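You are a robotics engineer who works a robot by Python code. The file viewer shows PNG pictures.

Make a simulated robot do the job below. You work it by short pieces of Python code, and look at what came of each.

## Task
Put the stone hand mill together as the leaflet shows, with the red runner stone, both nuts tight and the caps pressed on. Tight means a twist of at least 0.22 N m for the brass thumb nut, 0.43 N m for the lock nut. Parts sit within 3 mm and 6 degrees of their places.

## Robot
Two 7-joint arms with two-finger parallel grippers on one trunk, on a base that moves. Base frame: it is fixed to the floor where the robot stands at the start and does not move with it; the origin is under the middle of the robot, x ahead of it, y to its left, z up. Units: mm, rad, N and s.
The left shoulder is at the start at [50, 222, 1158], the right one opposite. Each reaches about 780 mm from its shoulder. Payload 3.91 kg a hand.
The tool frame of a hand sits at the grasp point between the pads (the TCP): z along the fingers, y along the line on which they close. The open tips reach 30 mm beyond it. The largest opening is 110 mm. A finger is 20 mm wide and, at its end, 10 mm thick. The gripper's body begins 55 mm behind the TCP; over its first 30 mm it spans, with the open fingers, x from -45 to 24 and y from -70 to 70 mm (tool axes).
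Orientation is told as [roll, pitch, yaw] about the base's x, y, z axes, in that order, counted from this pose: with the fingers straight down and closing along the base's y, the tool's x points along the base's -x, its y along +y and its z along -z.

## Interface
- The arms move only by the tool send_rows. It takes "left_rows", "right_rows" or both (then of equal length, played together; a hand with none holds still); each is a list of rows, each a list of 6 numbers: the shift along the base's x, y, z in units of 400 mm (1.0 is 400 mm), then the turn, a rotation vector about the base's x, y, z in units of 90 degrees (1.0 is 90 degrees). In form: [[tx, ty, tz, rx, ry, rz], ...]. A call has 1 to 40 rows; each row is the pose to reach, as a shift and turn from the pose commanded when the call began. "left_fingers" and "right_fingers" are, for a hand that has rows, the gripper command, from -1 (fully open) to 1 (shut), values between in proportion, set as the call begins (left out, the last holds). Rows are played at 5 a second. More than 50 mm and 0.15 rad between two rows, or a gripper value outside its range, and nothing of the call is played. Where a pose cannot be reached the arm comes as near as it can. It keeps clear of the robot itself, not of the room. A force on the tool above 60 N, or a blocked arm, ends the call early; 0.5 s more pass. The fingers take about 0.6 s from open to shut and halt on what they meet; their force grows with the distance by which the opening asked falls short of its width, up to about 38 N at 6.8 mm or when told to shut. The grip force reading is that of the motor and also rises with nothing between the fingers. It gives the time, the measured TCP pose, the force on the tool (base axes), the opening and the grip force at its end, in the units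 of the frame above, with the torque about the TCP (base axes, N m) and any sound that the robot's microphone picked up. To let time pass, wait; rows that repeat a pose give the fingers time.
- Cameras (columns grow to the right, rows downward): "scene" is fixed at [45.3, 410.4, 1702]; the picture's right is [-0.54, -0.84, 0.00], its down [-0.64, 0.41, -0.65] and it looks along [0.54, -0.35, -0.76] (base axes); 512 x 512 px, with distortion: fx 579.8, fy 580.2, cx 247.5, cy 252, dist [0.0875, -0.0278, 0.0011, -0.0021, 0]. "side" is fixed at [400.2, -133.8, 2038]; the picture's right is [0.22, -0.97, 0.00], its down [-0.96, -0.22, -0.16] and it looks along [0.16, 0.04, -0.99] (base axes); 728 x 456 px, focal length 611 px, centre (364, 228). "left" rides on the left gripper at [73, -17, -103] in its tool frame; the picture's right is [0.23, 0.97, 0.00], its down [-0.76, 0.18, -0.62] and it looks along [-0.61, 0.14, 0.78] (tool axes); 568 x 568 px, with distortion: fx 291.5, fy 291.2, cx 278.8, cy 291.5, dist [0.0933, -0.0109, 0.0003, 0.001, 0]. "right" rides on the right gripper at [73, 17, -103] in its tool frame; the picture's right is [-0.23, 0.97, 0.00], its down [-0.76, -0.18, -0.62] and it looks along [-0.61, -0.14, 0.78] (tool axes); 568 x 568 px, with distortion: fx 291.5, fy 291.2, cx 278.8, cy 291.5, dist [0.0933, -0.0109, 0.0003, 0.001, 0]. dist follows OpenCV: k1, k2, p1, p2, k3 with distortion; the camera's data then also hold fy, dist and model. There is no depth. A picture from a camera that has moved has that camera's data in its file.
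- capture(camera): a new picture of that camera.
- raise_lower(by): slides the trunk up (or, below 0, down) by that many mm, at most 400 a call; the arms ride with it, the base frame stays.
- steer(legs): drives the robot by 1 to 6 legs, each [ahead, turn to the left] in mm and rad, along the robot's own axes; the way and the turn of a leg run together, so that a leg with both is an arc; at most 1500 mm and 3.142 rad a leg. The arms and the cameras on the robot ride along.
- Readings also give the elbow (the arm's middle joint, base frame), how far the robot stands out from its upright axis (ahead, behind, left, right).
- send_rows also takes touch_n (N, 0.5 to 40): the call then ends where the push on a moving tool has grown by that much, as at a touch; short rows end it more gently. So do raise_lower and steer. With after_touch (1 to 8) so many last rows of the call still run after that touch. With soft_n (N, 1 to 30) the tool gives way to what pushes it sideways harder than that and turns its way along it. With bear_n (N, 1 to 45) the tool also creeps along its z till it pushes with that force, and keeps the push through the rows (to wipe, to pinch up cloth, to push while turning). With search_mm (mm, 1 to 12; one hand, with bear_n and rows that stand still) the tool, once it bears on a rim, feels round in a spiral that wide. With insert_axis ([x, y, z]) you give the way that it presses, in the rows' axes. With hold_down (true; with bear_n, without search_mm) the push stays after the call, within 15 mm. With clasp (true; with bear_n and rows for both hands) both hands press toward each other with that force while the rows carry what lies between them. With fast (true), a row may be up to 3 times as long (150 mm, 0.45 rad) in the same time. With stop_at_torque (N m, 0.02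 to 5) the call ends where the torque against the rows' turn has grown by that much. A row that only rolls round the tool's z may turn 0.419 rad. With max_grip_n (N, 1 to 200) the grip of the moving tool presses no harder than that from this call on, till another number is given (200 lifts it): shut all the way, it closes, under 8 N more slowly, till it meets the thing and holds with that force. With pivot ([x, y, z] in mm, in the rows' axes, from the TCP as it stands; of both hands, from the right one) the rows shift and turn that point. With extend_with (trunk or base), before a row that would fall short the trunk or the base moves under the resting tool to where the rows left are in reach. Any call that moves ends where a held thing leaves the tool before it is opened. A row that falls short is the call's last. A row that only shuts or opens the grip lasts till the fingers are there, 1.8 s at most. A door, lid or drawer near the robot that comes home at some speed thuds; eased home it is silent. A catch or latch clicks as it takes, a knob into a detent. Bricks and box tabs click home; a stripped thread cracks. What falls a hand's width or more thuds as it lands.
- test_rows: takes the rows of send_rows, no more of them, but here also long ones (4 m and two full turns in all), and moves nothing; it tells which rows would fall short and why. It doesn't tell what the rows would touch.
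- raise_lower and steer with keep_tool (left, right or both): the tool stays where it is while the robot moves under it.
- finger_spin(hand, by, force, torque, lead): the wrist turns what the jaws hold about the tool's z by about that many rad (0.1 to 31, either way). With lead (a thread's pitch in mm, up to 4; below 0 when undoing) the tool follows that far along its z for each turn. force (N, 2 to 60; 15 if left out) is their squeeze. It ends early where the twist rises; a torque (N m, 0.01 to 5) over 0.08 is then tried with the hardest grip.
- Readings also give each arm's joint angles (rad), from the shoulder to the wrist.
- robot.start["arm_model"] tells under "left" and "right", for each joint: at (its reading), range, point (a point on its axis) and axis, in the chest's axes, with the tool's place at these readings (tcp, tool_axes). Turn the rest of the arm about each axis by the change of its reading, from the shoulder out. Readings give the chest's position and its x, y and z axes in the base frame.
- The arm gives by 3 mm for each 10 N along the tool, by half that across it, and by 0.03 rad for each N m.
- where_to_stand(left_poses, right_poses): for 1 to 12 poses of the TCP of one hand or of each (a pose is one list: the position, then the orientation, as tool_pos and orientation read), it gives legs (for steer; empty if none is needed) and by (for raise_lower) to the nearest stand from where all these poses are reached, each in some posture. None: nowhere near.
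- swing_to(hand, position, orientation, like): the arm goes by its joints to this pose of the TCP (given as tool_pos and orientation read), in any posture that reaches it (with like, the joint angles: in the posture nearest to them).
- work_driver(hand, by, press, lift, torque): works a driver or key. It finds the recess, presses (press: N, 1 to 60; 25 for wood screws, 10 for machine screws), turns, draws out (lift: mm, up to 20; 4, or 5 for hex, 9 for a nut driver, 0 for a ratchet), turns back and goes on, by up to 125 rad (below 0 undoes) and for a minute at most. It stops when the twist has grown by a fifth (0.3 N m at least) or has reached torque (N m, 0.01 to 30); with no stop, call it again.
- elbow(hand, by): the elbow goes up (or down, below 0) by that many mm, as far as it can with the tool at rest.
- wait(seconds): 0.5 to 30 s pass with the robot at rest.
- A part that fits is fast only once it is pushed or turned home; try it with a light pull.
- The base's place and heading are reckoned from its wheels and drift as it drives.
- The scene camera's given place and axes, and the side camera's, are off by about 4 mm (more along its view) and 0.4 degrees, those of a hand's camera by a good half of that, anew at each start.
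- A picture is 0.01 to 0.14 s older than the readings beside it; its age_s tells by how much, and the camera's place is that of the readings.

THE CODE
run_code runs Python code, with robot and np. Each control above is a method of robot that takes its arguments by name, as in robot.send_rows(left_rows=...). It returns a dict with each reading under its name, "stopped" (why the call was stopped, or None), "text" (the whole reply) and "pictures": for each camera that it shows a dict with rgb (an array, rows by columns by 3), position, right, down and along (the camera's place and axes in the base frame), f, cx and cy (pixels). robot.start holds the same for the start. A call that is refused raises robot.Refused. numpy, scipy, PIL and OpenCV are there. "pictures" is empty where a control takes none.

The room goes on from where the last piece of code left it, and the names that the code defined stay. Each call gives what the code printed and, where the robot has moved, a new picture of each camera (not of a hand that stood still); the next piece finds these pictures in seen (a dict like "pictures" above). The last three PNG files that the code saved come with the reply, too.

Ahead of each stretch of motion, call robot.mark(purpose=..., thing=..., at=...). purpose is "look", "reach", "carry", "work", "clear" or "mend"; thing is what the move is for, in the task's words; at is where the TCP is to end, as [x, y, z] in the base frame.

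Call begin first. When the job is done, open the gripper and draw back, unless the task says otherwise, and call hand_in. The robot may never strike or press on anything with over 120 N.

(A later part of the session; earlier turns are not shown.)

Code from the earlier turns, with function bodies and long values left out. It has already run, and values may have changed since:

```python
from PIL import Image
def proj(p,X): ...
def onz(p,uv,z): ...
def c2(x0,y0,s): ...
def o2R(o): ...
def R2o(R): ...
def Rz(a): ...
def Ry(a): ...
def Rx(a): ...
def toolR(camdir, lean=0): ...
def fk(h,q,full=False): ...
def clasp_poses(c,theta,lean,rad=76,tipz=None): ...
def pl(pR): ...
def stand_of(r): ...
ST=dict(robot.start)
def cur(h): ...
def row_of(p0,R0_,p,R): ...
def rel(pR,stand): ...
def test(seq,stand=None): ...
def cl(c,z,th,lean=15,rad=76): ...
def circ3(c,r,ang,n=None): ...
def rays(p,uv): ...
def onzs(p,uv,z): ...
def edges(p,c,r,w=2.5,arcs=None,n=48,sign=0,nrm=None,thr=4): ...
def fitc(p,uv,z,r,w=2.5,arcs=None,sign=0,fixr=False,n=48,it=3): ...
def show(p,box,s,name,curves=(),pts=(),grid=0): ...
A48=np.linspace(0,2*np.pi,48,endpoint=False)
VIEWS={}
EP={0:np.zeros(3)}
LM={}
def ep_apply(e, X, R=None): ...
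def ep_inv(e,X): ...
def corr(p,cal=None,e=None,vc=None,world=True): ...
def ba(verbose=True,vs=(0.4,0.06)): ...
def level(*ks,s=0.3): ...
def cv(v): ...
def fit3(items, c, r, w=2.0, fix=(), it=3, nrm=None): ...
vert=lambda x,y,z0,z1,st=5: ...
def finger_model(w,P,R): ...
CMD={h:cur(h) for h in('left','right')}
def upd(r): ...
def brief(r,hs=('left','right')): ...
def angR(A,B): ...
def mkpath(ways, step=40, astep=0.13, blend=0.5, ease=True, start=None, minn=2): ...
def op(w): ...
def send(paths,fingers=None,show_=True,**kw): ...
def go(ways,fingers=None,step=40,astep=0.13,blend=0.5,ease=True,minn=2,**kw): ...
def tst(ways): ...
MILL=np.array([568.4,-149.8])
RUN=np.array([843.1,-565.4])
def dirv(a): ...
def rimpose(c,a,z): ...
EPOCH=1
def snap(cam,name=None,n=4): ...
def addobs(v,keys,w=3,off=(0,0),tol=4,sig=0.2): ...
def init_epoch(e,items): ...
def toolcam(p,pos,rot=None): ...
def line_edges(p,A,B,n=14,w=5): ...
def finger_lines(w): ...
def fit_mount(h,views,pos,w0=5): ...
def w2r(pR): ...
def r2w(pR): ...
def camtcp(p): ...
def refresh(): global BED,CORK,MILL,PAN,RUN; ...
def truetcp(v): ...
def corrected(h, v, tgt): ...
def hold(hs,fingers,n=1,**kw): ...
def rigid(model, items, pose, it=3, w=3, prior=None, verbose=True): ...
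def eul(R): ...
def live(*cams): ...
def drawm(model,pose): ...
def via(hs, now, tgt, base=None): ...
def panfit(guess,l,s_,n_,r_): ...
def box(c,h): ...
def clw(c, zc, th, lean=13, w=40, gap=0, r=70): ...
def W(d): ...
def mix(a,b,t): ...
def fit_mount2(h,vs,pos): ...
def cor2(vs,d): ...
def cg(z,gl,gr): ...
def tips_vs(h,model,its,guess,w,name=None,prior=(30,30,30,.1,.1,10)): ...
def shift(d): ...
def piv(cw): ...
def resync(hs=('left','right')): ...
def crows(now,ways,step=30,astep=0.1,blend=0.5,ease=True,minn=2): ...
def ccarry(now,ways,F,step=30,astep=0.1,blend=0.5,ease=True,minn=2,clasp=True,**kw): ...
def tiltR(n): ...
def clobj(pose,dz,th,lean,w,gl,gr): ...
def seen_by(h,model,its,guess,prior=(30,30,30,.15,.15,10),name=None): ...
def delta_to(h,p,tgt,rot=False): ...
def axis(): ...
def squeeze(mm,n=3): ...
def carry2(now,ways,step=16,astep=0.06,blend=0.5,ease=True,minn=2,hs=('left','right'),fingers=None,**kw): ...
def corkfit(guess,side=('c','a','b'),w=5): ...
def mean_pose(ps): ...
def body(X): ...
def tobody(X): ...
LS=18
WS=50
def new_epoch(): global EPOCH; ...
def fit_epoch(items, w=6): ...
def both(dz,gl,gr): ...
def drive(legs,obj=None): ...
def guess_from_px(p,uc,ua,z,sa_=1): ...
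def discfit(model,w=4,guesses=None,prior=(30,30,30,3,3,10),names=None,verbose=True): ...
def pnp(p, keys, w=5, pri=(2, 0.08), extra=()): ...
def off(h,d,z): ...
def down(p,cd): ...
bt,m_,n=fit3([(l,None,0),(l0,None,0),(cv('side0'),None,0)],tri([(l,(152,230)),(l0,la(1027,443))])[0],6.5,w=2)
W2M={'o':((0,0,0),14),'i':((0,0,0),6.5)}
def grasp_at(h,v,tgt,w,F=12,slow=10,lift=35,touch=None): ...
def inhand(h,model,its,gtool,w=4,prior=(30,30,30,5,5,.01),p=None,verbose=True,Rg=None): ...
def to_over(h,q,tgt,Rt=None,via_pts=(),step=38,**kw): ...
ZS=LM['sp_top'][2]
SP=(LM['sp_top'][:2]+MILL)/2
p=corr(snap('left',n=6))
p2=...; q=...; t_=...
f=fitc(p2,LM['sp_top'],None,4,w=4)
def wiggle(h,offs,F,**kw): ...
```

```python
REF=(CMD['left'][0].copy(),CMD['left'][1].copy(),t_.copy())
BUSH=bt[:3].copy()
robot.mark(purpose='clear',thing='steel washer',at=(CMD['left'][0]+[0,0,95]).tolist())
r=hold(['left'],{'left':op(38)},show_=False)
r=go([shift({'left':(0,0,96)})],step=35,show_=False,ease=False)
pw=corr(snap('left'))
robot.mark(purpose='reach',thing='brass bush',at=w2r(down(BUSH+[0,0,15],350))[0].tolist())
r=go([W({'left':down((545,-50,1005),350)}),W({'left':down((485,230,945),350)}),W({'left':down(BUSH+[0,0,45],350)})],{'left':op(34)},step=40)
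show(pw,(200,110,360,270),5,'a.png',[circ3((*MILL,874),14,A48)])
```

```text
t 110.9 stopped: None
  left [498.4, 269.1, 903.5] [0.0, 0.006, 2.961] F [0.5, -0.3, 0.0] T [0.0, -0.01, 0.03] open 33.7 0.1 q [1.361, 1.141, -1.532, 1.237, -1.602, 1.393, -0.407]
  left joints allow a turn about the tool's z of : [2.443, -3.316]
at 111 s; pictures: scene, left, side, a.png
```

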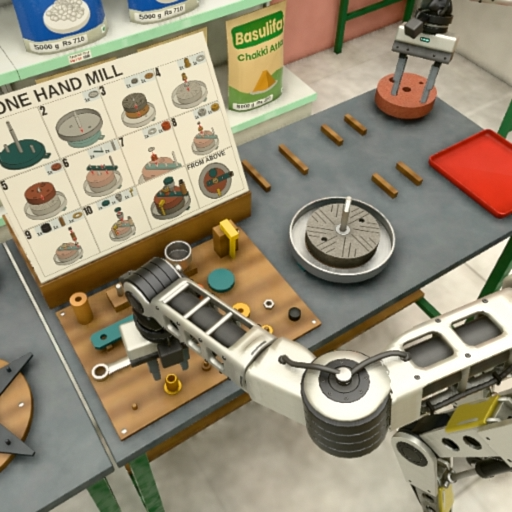

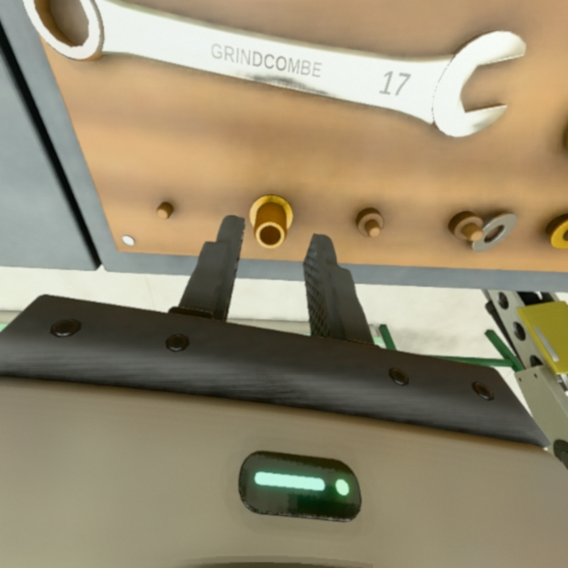

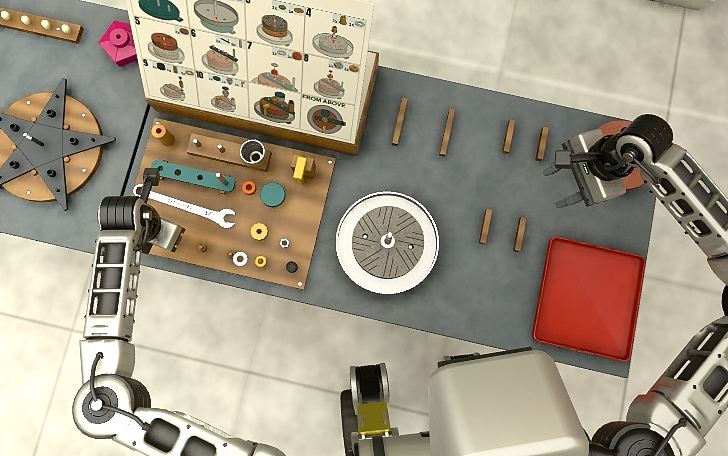

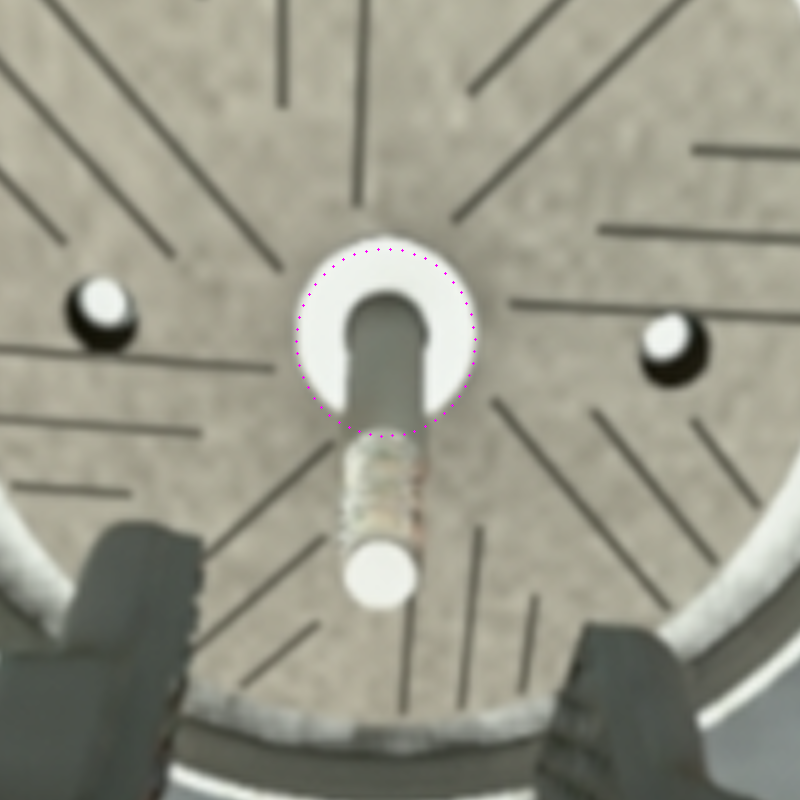

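```python
BUSHM={'i':((0,0,0),6.3),'o':((0,0,0),8.4),'f':((0,0,-26.5),14)}
p=corr(snap('left'))
q=rigid(BUSHM,[(p,'i',None,1),(p,'o',[(100,260)],0),(p,'f',[(-100,100)],0)],(BUSH,np.eye(3)),w=4,it=4,prior=[30,30,.5,.01,.01,.01]);print(q[0])
print([fitc(p,q[0],None,6.3,w=1.5,sign=1)['r'],fitc(p,q[0],None,8.4,w=1.5,arcs=[(100,260)],sign=-1)['r']])
show(p,(230,180,320,270),9,'a.png',drawm(BUSHM,q))
r=grasp_at('left',p,down(q[0]+[0,0,15],350),34,F=25)
robot.mark(purpose='carry',thing='brass bush',at=w2r(down((*MILL,920),350))[0].tolist())
p,q,t_=inhand('left',BUSHM,[('i',None,1),('f',[(-50,30)],0)],(0,0,15),prior=(30,30,.3,.01,.01,.01))
r=to_over('left',(q[0],np.eye(3)),(*SP,ZS+45),via_pts=[q[0]+[0,0,30],(490,215,950),(548,-60,1012)])
p=corr(snap('left',n=6))
p,q,t_=inhand('left',BUSHM,[('i',None,1),('f',[(-50,30)],0)],t_,p=p,prior=(30,30,.3,3,3,.01))
show(p,(220,160,340,290),7,'b.png',drawm(BUSHM,q))
```

```text
left:i 32 0.03 | left:f 17 0.10
[476.3 271.2 854.4]
[np.float64(6.262293291388948), np.float64(8.11530860931272)]
t 113.4 stopped: None
  left [491.6, 273.9, 866.7] [-0.001, 0.004, 2.963] F [-0.1, -0.6, -0.3] T [0.03, 0.01, 0.0] open 19.0 22.1 q [1.288, 1.129, -1.545, 1.201, -1.6, 1.307, -0.429]
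  left_mean force : [0.37, 0.2, 0.49]
  right_mean force : [-0.37, -0.03, -0.21]
  left joints allow a turn about the tool's z of : [2.443, -3.316]
left:i 32 0.08 | left:f 7 0.03
in hand [-0.34, 0.59, 14.32] tilt toward x,y [-0.0, 0.0]
t 116.9 stopped: None
  left [581.4, -148.5, 1017.2] [-0.003, 0.004, 2.963] F [-0.6, -0.3, -0.8] T [0.03, -0.02, 0.03] open 19.0 22.0 q [1.592, 0.428, -1.492, 1.751, -1.541, 1.653, 0.822]
  left joints allow a turn about the tool's z of : [3.665, -2.094]
left:i 32 0.07 | left:f 7 0.12
in hand [-0.27, 0.59, 14.28] tilt toward x,y [-2.1, -0.2]
at 117 s; pictures: scene, left, side, a.png, b.png
```

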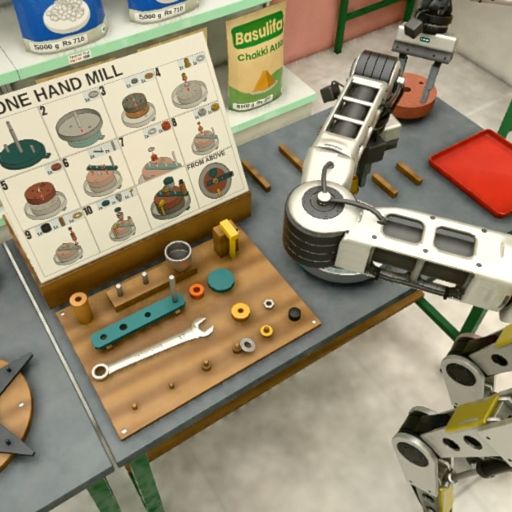

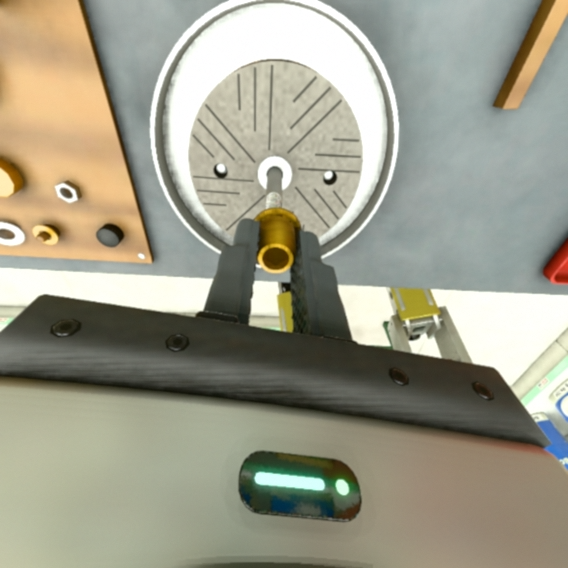

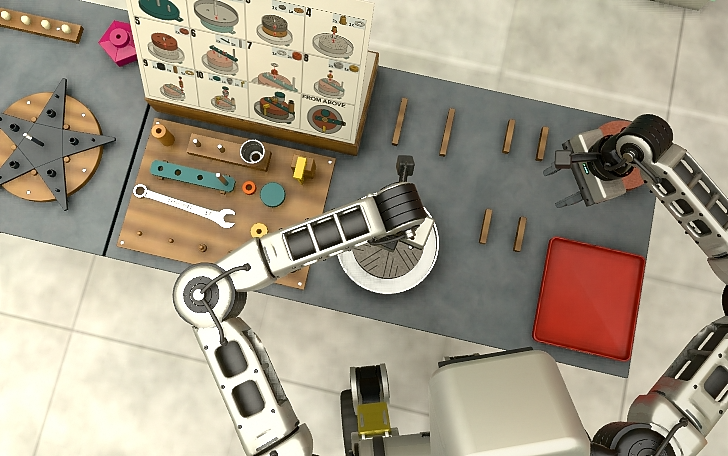

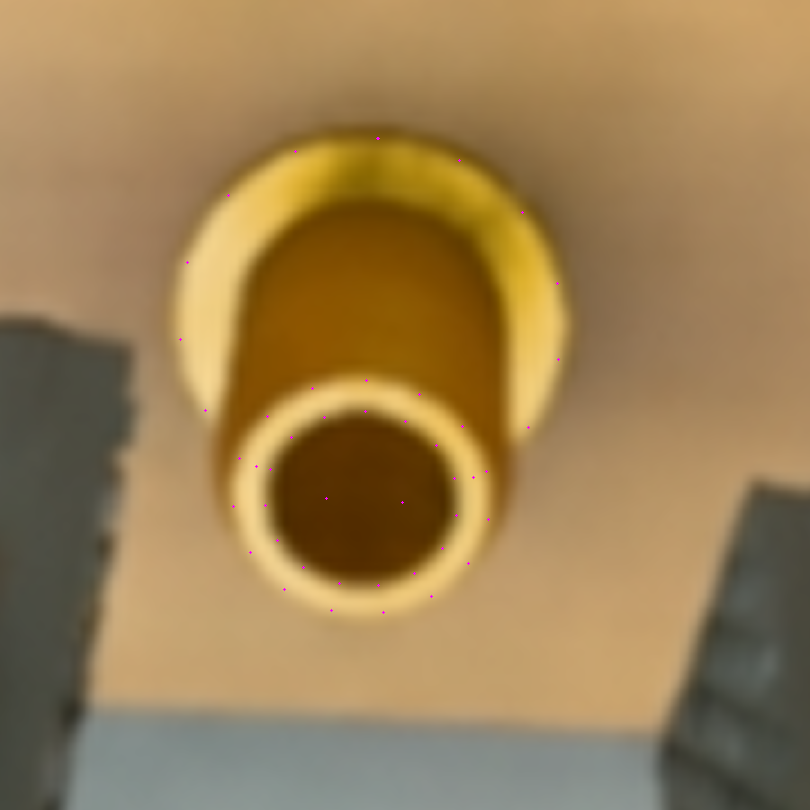

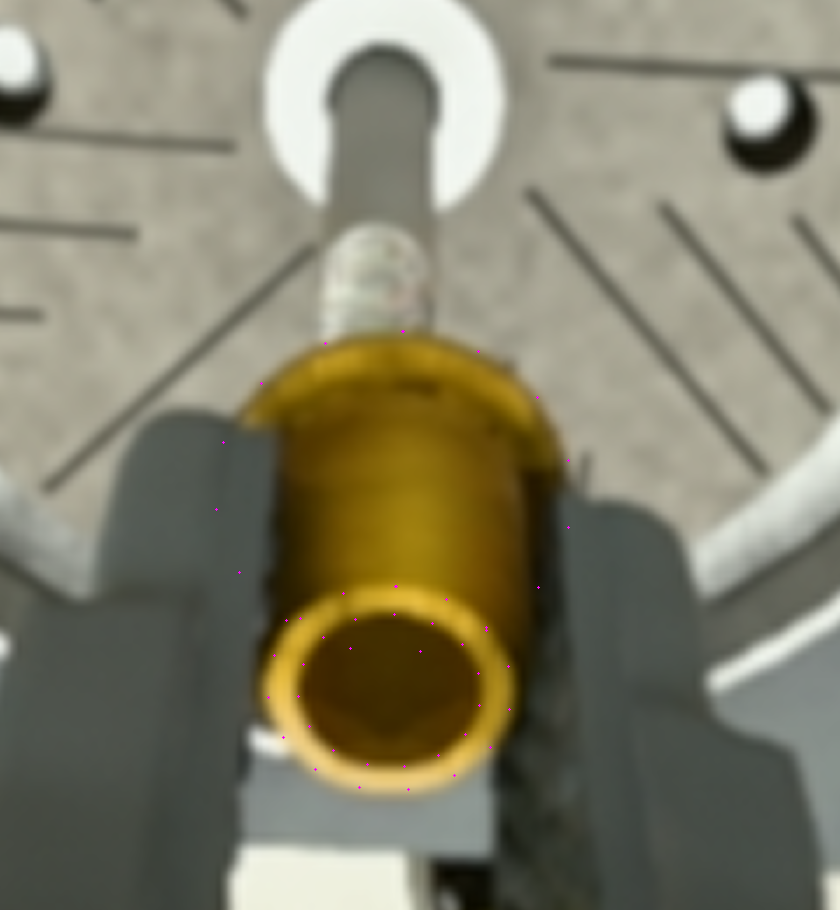

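```python
l12=cv('left12')
ri_=fitc(l12,BUSH,None,6.2,w=1.5,sign=1);ro_=fitc(l12,BUSH,None,8.2,w=1.5,sign=-1,arcs=[(-80,80)]);rf_=fit3([(l12,[(-110,60)],0)],(*BUSH[:2],830.5),14.5,fix='xyz')
print(ri_['r'],ri_['c'],ro_['r'],rf_)
p2=pnp(p,['pinL','pinR','board_scr','hexnut','brasswash'],w=3);P_,R_=truetcp(p2)
for zt in(9,11,13,15):
    zz=P_[2]-zt;a=fitc(p2,onz(p2,proj(p,q[0]),zz),None,6.2,w=2,sign=1);b=fitc(p2,a['c'],None,8.2,w=1.5,sign=-1,arcs=[(-70,70),(130,230)])
    fl=fit3([(p2,[(-45,35)],-1)],(*a['c'][:2],zz-26.6),14.5,fix='xyz',w=3)
    print(zt,a['c'],'bore %.2f outer %.2f flange %.2f'%(a['r'],b['r'],fl[0][3]),R_.T@(a['c']-P_))
wz=fitc(p2,(*MILL,874.2),None,14,w=3,arcs=[(-120,120)]);print('washer',wz['c'],wz['r'],'SP',SP,'REF',REF[0],REF[2],CMD['left'][0])
```

```text
6.132803590115007 [479.7 269.2 857.1] 8.173021779404413 (array([479.7, 269.2, 830.5,  13.6]), 0.13, 45)
pnp ['pinL', 'pinR', 'board_scr', 'hexnut', 'brasswash'] [0.37, -1.51, 0.57, 0.17, 0.05, 0.06] res 0.36
9 [ 572.7 -150.9 1008.5] bore 6.11 outer 8.04 flange 15.11 [ 3.  -0.1  9. ]
11 [ 571.4 -150.9 1006.5] bore 6.22 outer 8.18 flange 15.52 [ 1.8  0.2 11. ]
13 [ 570.2 -150.9 1004.5] bore 6.32 outer 8.32 flange 13.41 [ 0.5  0.4 13. ]
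15 [ 568.9 -150.9 1002.5] bore 6.43 outer 8.46 flange 13.84 [-0.7  0.7 15. ]
washer [ 568.9 -148.2  874.2] 13.978277584365225 SP [ 568.7 -148.2] REF [ 579.2 -145.6  907.9] [-1.5  1.1 25.8] [ 577.7 -147.  1016.4]
at 117 s; pictures: none, as the robot has not moved
```

```python
d=np.array([-2.8,2.6,0])
r=go([shift({'left':d+[0,0,-13]})],step=20,show_=False)
r=go([shift({'left':(0.3,0,-62)})],step=8,touch_n=3)
```

```text
t 119.0 stopped: stopped in row 3 (left hand): the force on the tool changed by as much as was asked; the commanded pose now lies on the row's line, as far along as the tool got
  left [575.6, -145.2, 997.9] [-0.003, 0.004, 2.963] F [-0.8, 1.1, 1.0] T [0.0, 0.02, 0.04] open 19.0 21.3 q [1.559, 0.45, -1.513, 1.782, -1.576, 1.623, 0.829]
  left joints allow a turn about the tool's z of : [3.84, -2.094]
  stopped in row 3 (left hand) : the force on the tool changed by as much as was asked; the commanded pose now lies on the row's line, as far along as the tool got
at 119 s; pictures: scene, left, side
```

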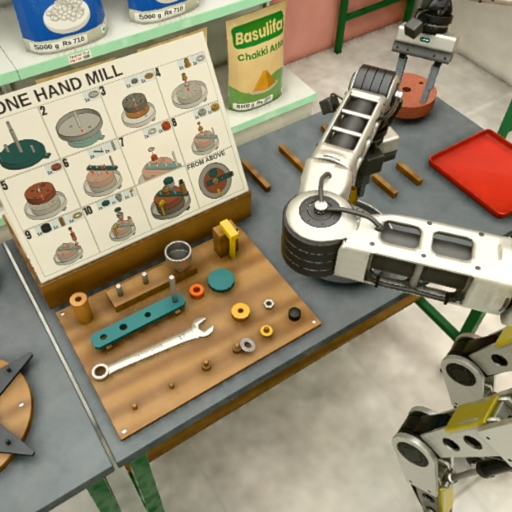

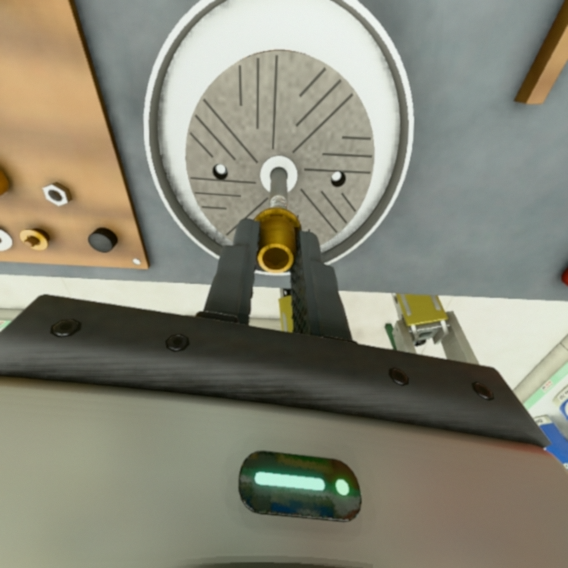

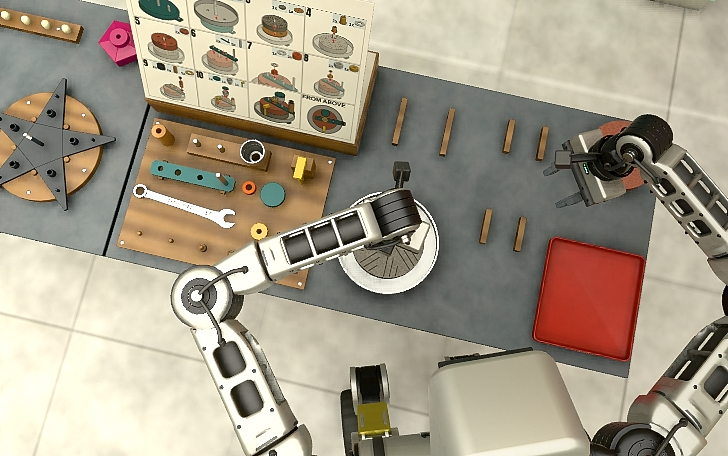

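```python
p=corr(snap('left',n=6));p2=pnp(p,['pinL','pinR','board_scr','hexnut','brasswash'],w=3);P_,R_=truetcp(p2)
a=fitc(p2,P_+R_@np.array([2.1,0.1,10.5]),None,6.2,w=2,sign=1);wz=fitc(p2,(*MILL,874.2),None,14,w=3,arcs=[(-120,120)])
print(a['c'],a['r'],wz['c'],wz['r'])
d=(wz['c']-a['c'])*[1,1,0];print(d)
show(p2,(230,140,330,280),7,'a.png',[circ3((*wz['c'][:2],z),r_,A48) for z,r_ in((925,5),(874,14),(945,5))]+[circ3(a['c']-[0,0,26.6],14.5,A48)])
```

```text
pnp ['pinL', 'pinR', 'board_scr', 'hexnut', 'brasswash'] [0.5, -0.56, -0.46, 0.14, 0.06, 0.14] res 0.3
[ 566.7 -147.7  987.9] 6.188190723724988 [ 569.  -148.2  874.2] 13.961884641626948
[ 2.3 -0.5 -0. ]
at 119 s; pictures: a.png
```

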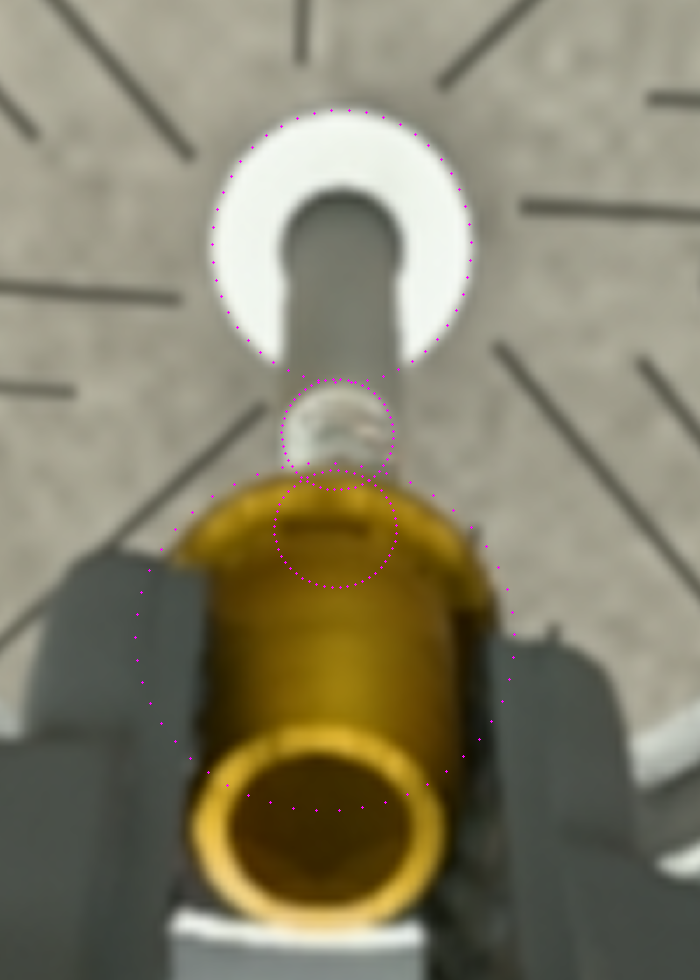

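```python
def search(h,mm,F,n=2,**kw):
    r=send({h:[CMD[h]]*n},bear_n=F,search_mm=mm,**kw);return r
r=go([shift({'left':d+[0,0,1.2]})],minn=1,ease=False,show_=False)
r=search('left',2.5,5)
```

```text
t 131.7 stopped: None
  left [579.5, -145.8, 918.6] [-0.001, 0.004, 2.963] F [0.2, 0.6, -1.7] T [-0.04, -0.02, 0.01] open 19.0 21.9 q [1.422, 0.436, -1.607, 1.744, -1.726, 1.496, 0.812]
  left_mean force : [0.16, -0.03, -0.47]
  right_mean force : [-0.01, 0.06, -0.02]
  left joints allow a turn about the tool's z of : [3.665, -2.269]
at 132 s; pictures: scene, left, side
```

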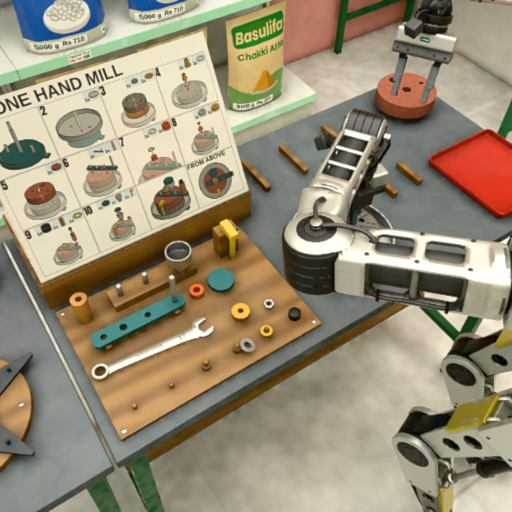

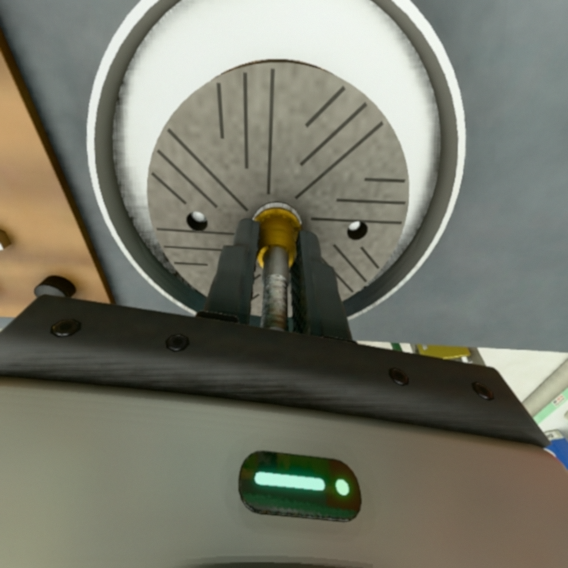

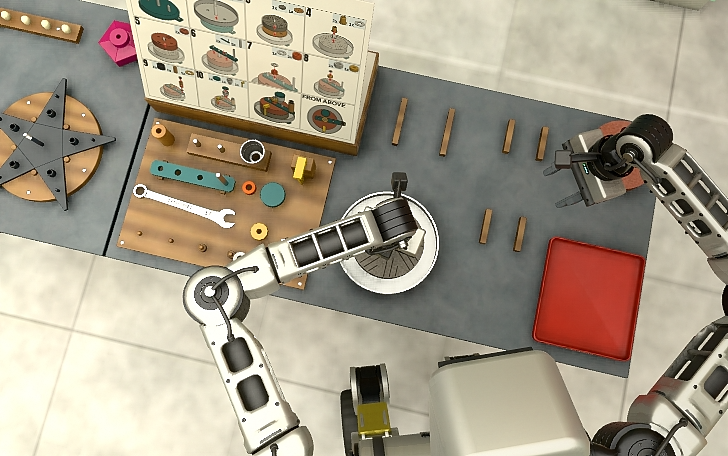

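```python
r=go([shift({'left':(0,0,-8)})],step=4,touch_n=3)
zseat=r['left_tool_pos'][2]
robot.mark(purpose='clear',thing='brass bush',at=(CMD['left'][0]+[0,0,90]).tolist())
r=hold(['left'],{'left':op(36)},show_=False)
r=go([shift({'left':(0,0,92)})],step=35,ease=False)
p=corr(snap('left'));p2=pnp(p,['pinL','pinR','board_scr','hexnut','brasswash'],w=3)
show(p2,(220,130,340,270),6,'a.png',[circ3((*SP,z),r_,A48) for z,r_ in((903.7,8.2),(877,14))])
```

```text
t 133.1 stopped: stopped in row 4 (left hand): the force on the tool changed by as much as was asked; the commanded pose now lies on the row's line, as far along as the tool got
  left [579.0, -145.9, 914.9] [-0.001, 0.004, 2.963] F [0.1, 0.7, 0.5] T [0.0, 0.01, 0.01] open 19.0 22.2 q [1.415, 0.435, -1.611, 1.738, -1.733, 1.489, 0.812]
  left joints allow a turn about the tool's z of : [3.84, -2.443]
  stopped in row 4 (left hand) : the force on the tool changed by as much as was asked; the commanded pose now lies on the row's line, as far along as the tool got
t 134.5 stopped: None
  left [580.4, -144.7, 1006.8] [-0.001, 0.004, 2.963] F [-0.7, 0.2, 0.0] T [-0.05, 0.01, 0.03] open 35.5 0.2 q [1.566, 0.438, -1.491, 1.759, -1.567, 1.648, 0.817]
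  left joints allow a turn about the tool's z of : [3.665, -2.094]
pnp ['pinL', 'pinR', 'board_scr', 'hexnut', 'brasswash'] [0.19, -0.7, -0.17, 0.17, 0.05, 0.03] res 0.345
at 134 s; pictures: scene, left, side, a.png
```

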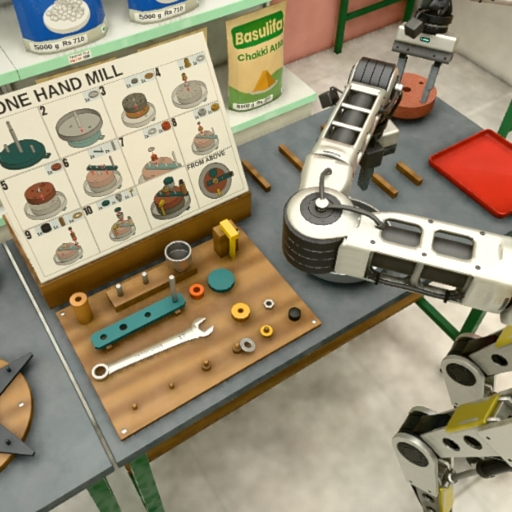

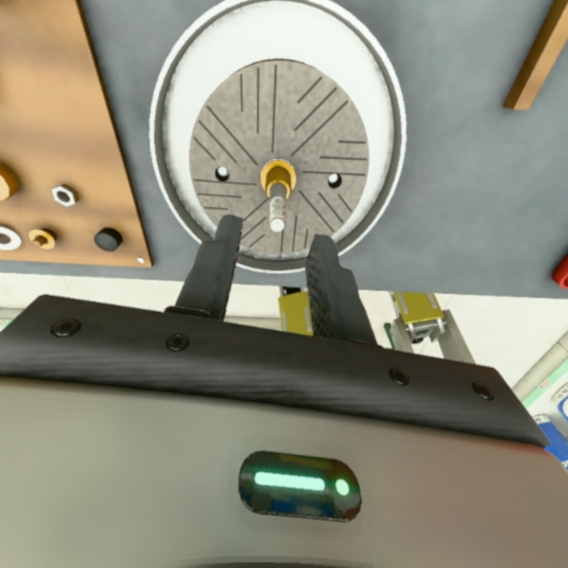

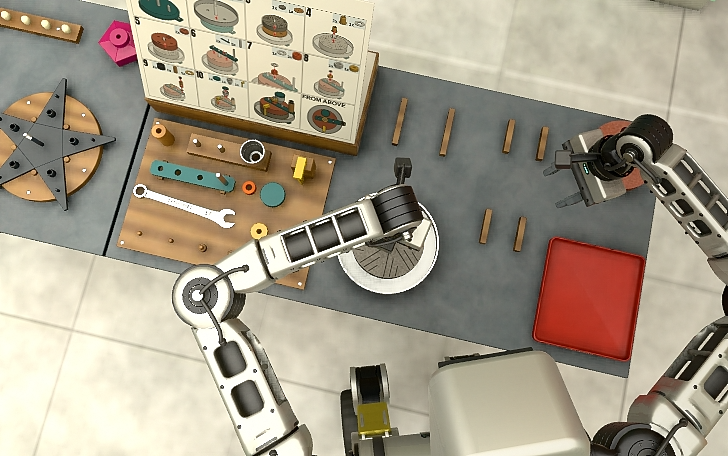

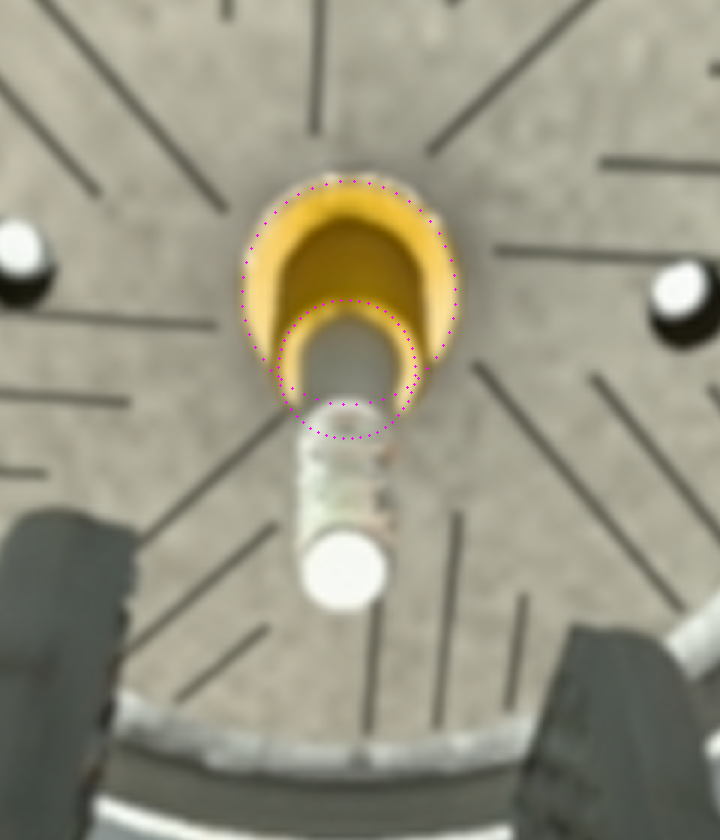

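```python
def truebase():
    a=ST['robot x, y, heading'];e=EP[EPOCH];return ep_apply(e,[a[0],a[1],0])[:2],np.degrees(a[2])+e[2]
print(truebase())
robot.mark(purpose='reach',thing='red runner stone',at=W(clw(RUN,854,7,LS,WS))['right'][0].tolist())
b,hd=truebase();tgt=np.array([296,-350.]);dv=tgt-b;a=np.degrees(np.arctan2(dv[1],dv[0]));print(a,np.linalg.norm(dv))
drive([[0,float(np.radians(a-hd))],[float(np.linalg.norm(dv)),0]])
print(truebase())
```

```text
(array([ 192.2, -336.7]), np.float64(18.991589739144406))
-7.2752334719298855 104.64359219676257
t 137.2 stopped: None
  left [727.1, -337.9, 1007.4] [-0.001, 0.005, 2.511] F [-0.2, 0.7, -0.9] T [0.02, 0.04, -0.01] open 35.5 0.1 q [1.566, 0.438, -1.491, 1.759, -1.567, 1.646, 0.808]
  right [740.4, -650.1, 1008.5] [-0.001, 0.322, -1.472] F [0.2, -0.7, -0.5] T [0.02, 0.01, -0.02] open 49.9 0.0 q [1.45, 0.962, -1.353, 1.578, -1.344, 1.566, -1.164]
[301.2, -347.0, -0.119]
(array([ 289.9, -349.3]), np.float64(-6.390440585151062))
at 137 s; pictures: scene, right, left, side
```

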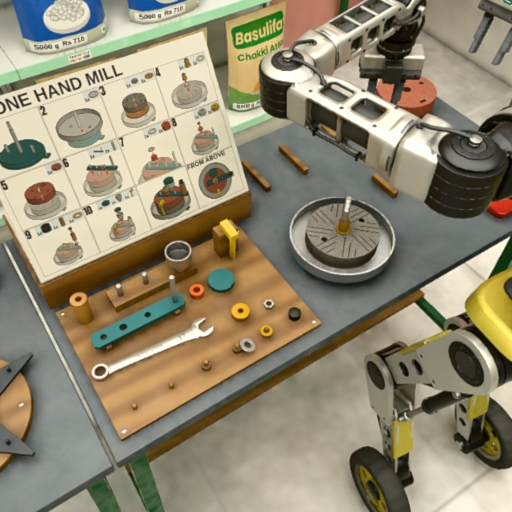

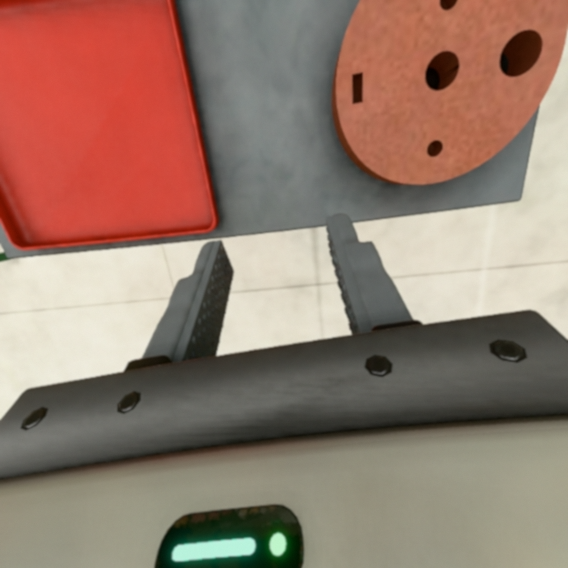

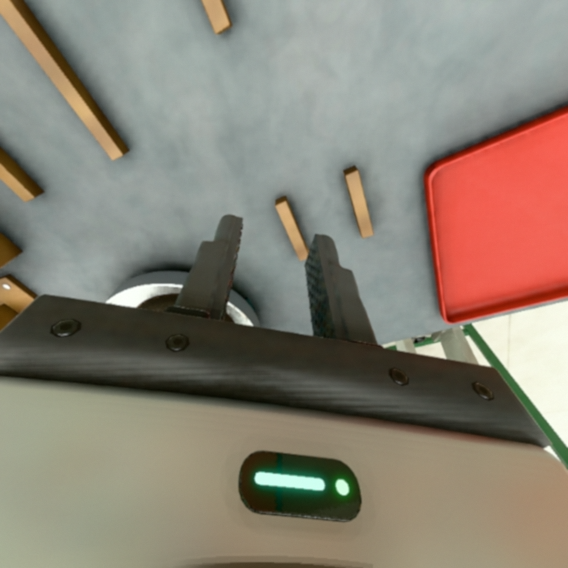

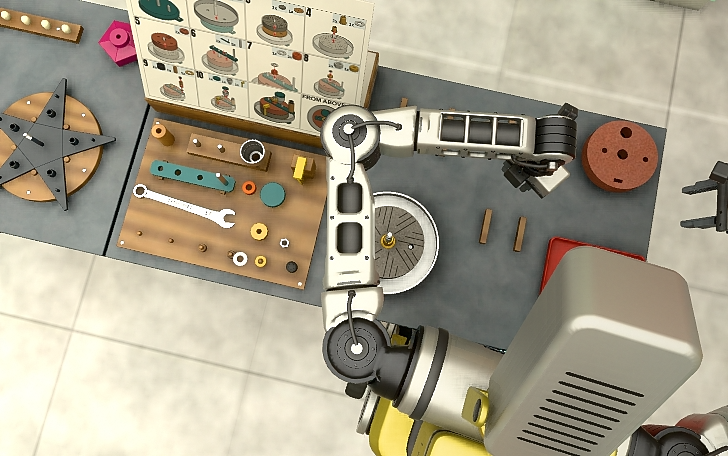

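```python
snap('left','left13');snap('right','right13')
for h in('left','right'): CMD[h]=camtcp(VIEWS[h+'13'])
init_epoch(EPOCH,[('right13','run_c',(442.5,70.5)),('right13','run_feed',(521,53)),('right13','run_R',(435,148.5)),('left13','board_scr2',(7,287))])
print(truebase())
RUNM={'c':((0,0,0),10.3),'f':((46,0,0),11.3),'l':((0,36,0),5),'r':((0,-46,0),5),'rim':((0,0,0),70)}
TH=6;rp=(LM['run_c'].copy(),np.eye(3))
ways=[W(clobj(rp,85,TH,LS,WS,14,10)),W(clobj(rp,16,TH,LS,WS,6,6))]
print(tst(ways+[W(clobj(rp,-15,TH,LS,WS,2,2)),W(clobj(rp,-15,TH,LS,WS,-18,-18))]))
```

```text
epoch [-11.4  -4.5  -0.3] 0.4589994608305972
(array([ 288.7, -350.2]), np.float64(-7.097566935104733))
every row is in reach
at 137 s; pictures: scene, side
```

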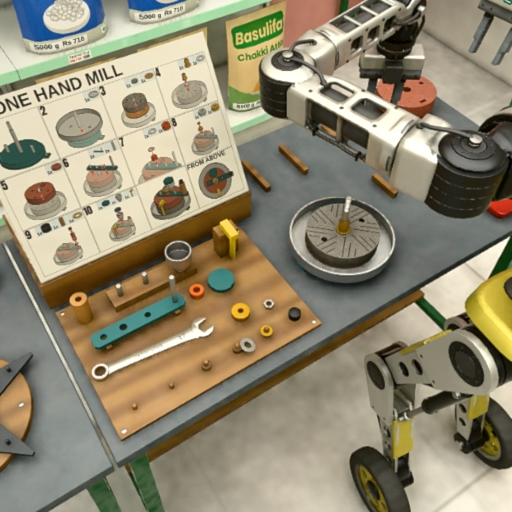

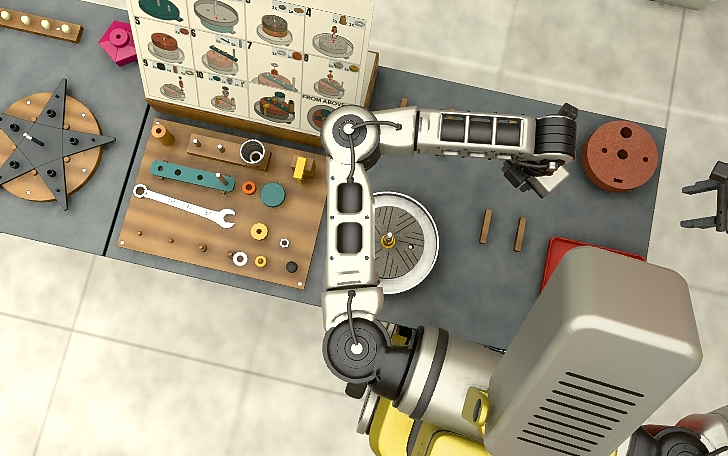

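```python
r=go(ways,{'left':op(WS),'right':op(WS)},step=35)
l,ql=seen_by('left',RUNM,[('c',None),('l',None),('rim',[(20,170)])],rp,prior=(30,30,30,.03,.03,10))
r_,qr=seen_by('right',RUNM,[('c',None),('r',None),('rim',[(200,350)])],rp,prior=(30,30,30,.03,.03,10))
print(ql[0],eul(ql[1]),qr[0],eul(qr[1]))
for k,p,q_ in(('c',l,ql),('l',l,ql),('f',l,ql),('c',r_,qr),('r',r_,qr)): print(k,fitc(p,q_[0]+q_[1]@np.array(RUNM[k][0],float),None,RUNM[k][1])['r'].round(2),end='; ')
im=[show(l,(100,0,520,350),1.67,None,drawm(RUNM,ql)),show(r_,(20,0,440,350),1.67,None,drawm(RUNM,qr))]
Image.fromarray(np.hstack(im)).save('a.png')
```

```text
t 139.9 stopped: None
  left [844.7, -469.0, 908.0] [0.001, 0.318, 1.682] F [0.1, 0.0, 0.4] T [-0.02, -0.04, 0.0] open 49.6 0.0 q [1.353, 0.021, -1.473, 0.908, -1.651, 1.225, -0.49]
  right [863.3, -649.4, 910.0] [0.004, 0.317, -1.461] F [-0.4, -0.3, 0.2] T [0.03, 0.01, 0.0] open 49.9 0.1 q [1.36, 0.457, -1.393, 0.684, -1.436, 1.482, -1.607]
  left joints allow a turn about the tool's z of : [2.443, -3.491]
  right joints allow a turn about the tool's z of : [4.538, -1.396]
left:c 32 0.04 | left:l 32 0.05 | left:rim 50 0.06
right:c 32 0.03 | right:r 32 0.06 | right:rim 50 0.05
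[ 839.7 -564.2  867.8] [-0.0, -0.0, -0.36] [ 840.9 -563.9  868.2] [-0.0, -0.0, -0.42]
c 10.39; l 5.29; f 11.61; c 10.34; r 5.21;
at 140 s; pictures: scene, right, left, side, a.png
```

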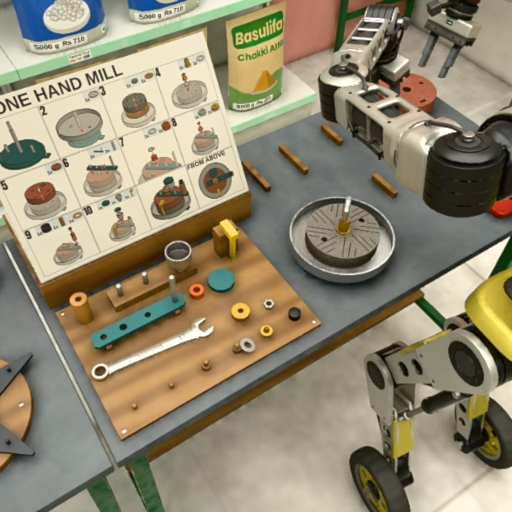

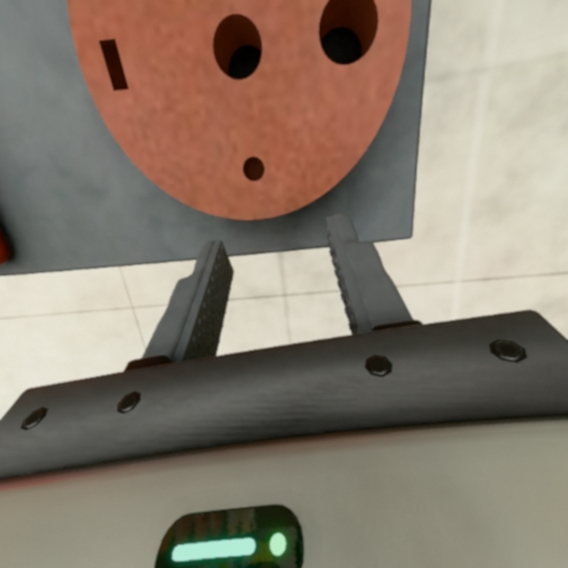

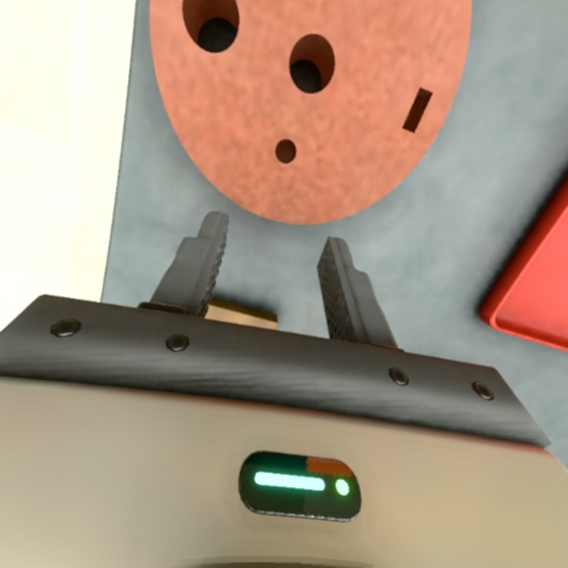

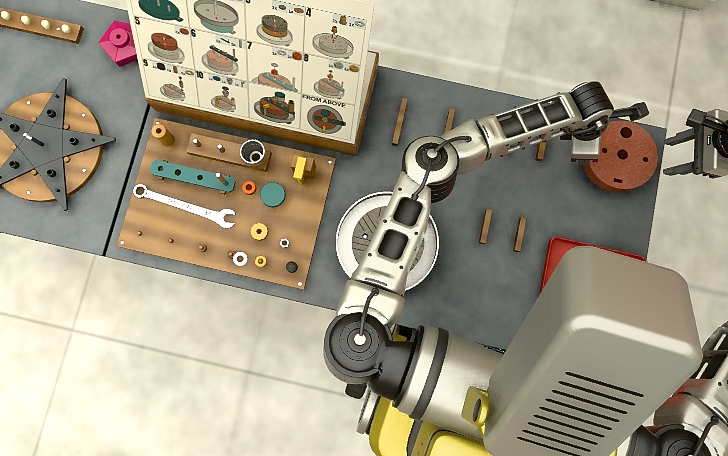

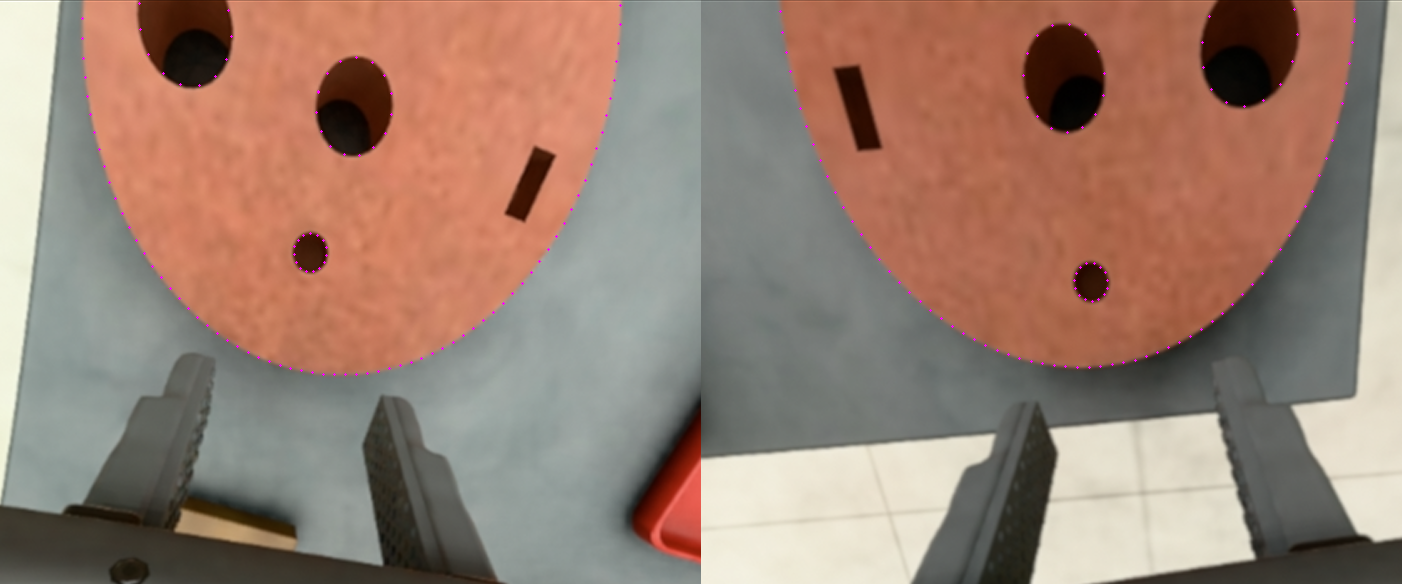

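```python
RUNM.update(l=((0,36,0),5.25),r=((0,-46,0),5.25),f=((46,0,0),11.6))
for p,q_,us in((l,ql,[(419,88.5),(432.5,92.5),(415,132.5),(402.5,128)]),(r_,qr,[(99.5,41),(115,39),(128,89),(113.5,90)])):
    print([(q_[1].T@(onz(p,u,q_[0][2])-q_[0]))[:2].round(1).tolist() for u in us])
a,b,c_=both(0,3,3),both(-16,2,2),both(-16,-18,-18)
r=go([a,b],step=10,blend=0.2,show_=False)
r=go([c_,c_],step=4,blend=0.1)
l,r_,out=discfit(RUNM,6,{'left':lambda p:ql,'right':lambda p:qr})
```

```text
[[-51.6, -7.9], [-58.5, -8.5], [-59.0, 8.3], [-52.1, 8.4]]
[[-58.1, 8.2], [-51.2, 8.2], [-51.6, -8.7], [-58.3, -8.5]]
t 143.1 stopped: None
  left [846.6, -476.0, 875.4] [0.003, 0.264, 1.676] F [-7.1, 29.6, 2.2] T [0.77, 0.15, -0.4] open 50.7 4.9 q [1.312, -0.082, -1.499, 0.73, -1.667, 1.216, -0.565]
  right [863.1, -639.9, 876.6] [-0.003, 0.27, -1.472] F [2.9, -28.3, -1.1] T [-0.78, -0.11, 0.25] open 50.3 3.1 q [1.316, 0.421, -1.417, 0.67, -1.478, 1.421, -1.583]
  left joints allow a turn about the tool's z of : [2.443, -3.491]
  right joints allow a turn about the tool's z of : [4.538, -1.396]
left:c 32 0.04 | left:l 32 0.04 | left:rim 46 0.10
left [ 840.3 -564.7  868.3] yaw -0.25 tilt toward x,y (deg) [-0.07, 0.05] corner depth [-18.0, -18.1]
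right:c 26 0.04 | right:r 32 0.06 | right:rim 46 0.07
right [ 842.1 -562.7  867.8] yaw -0.28 tilt toward x,y (deg) [-0.15, 0.46] corner depth [-17.2, -16.9]
at 143 s; pictures: scene, right, left, side
```

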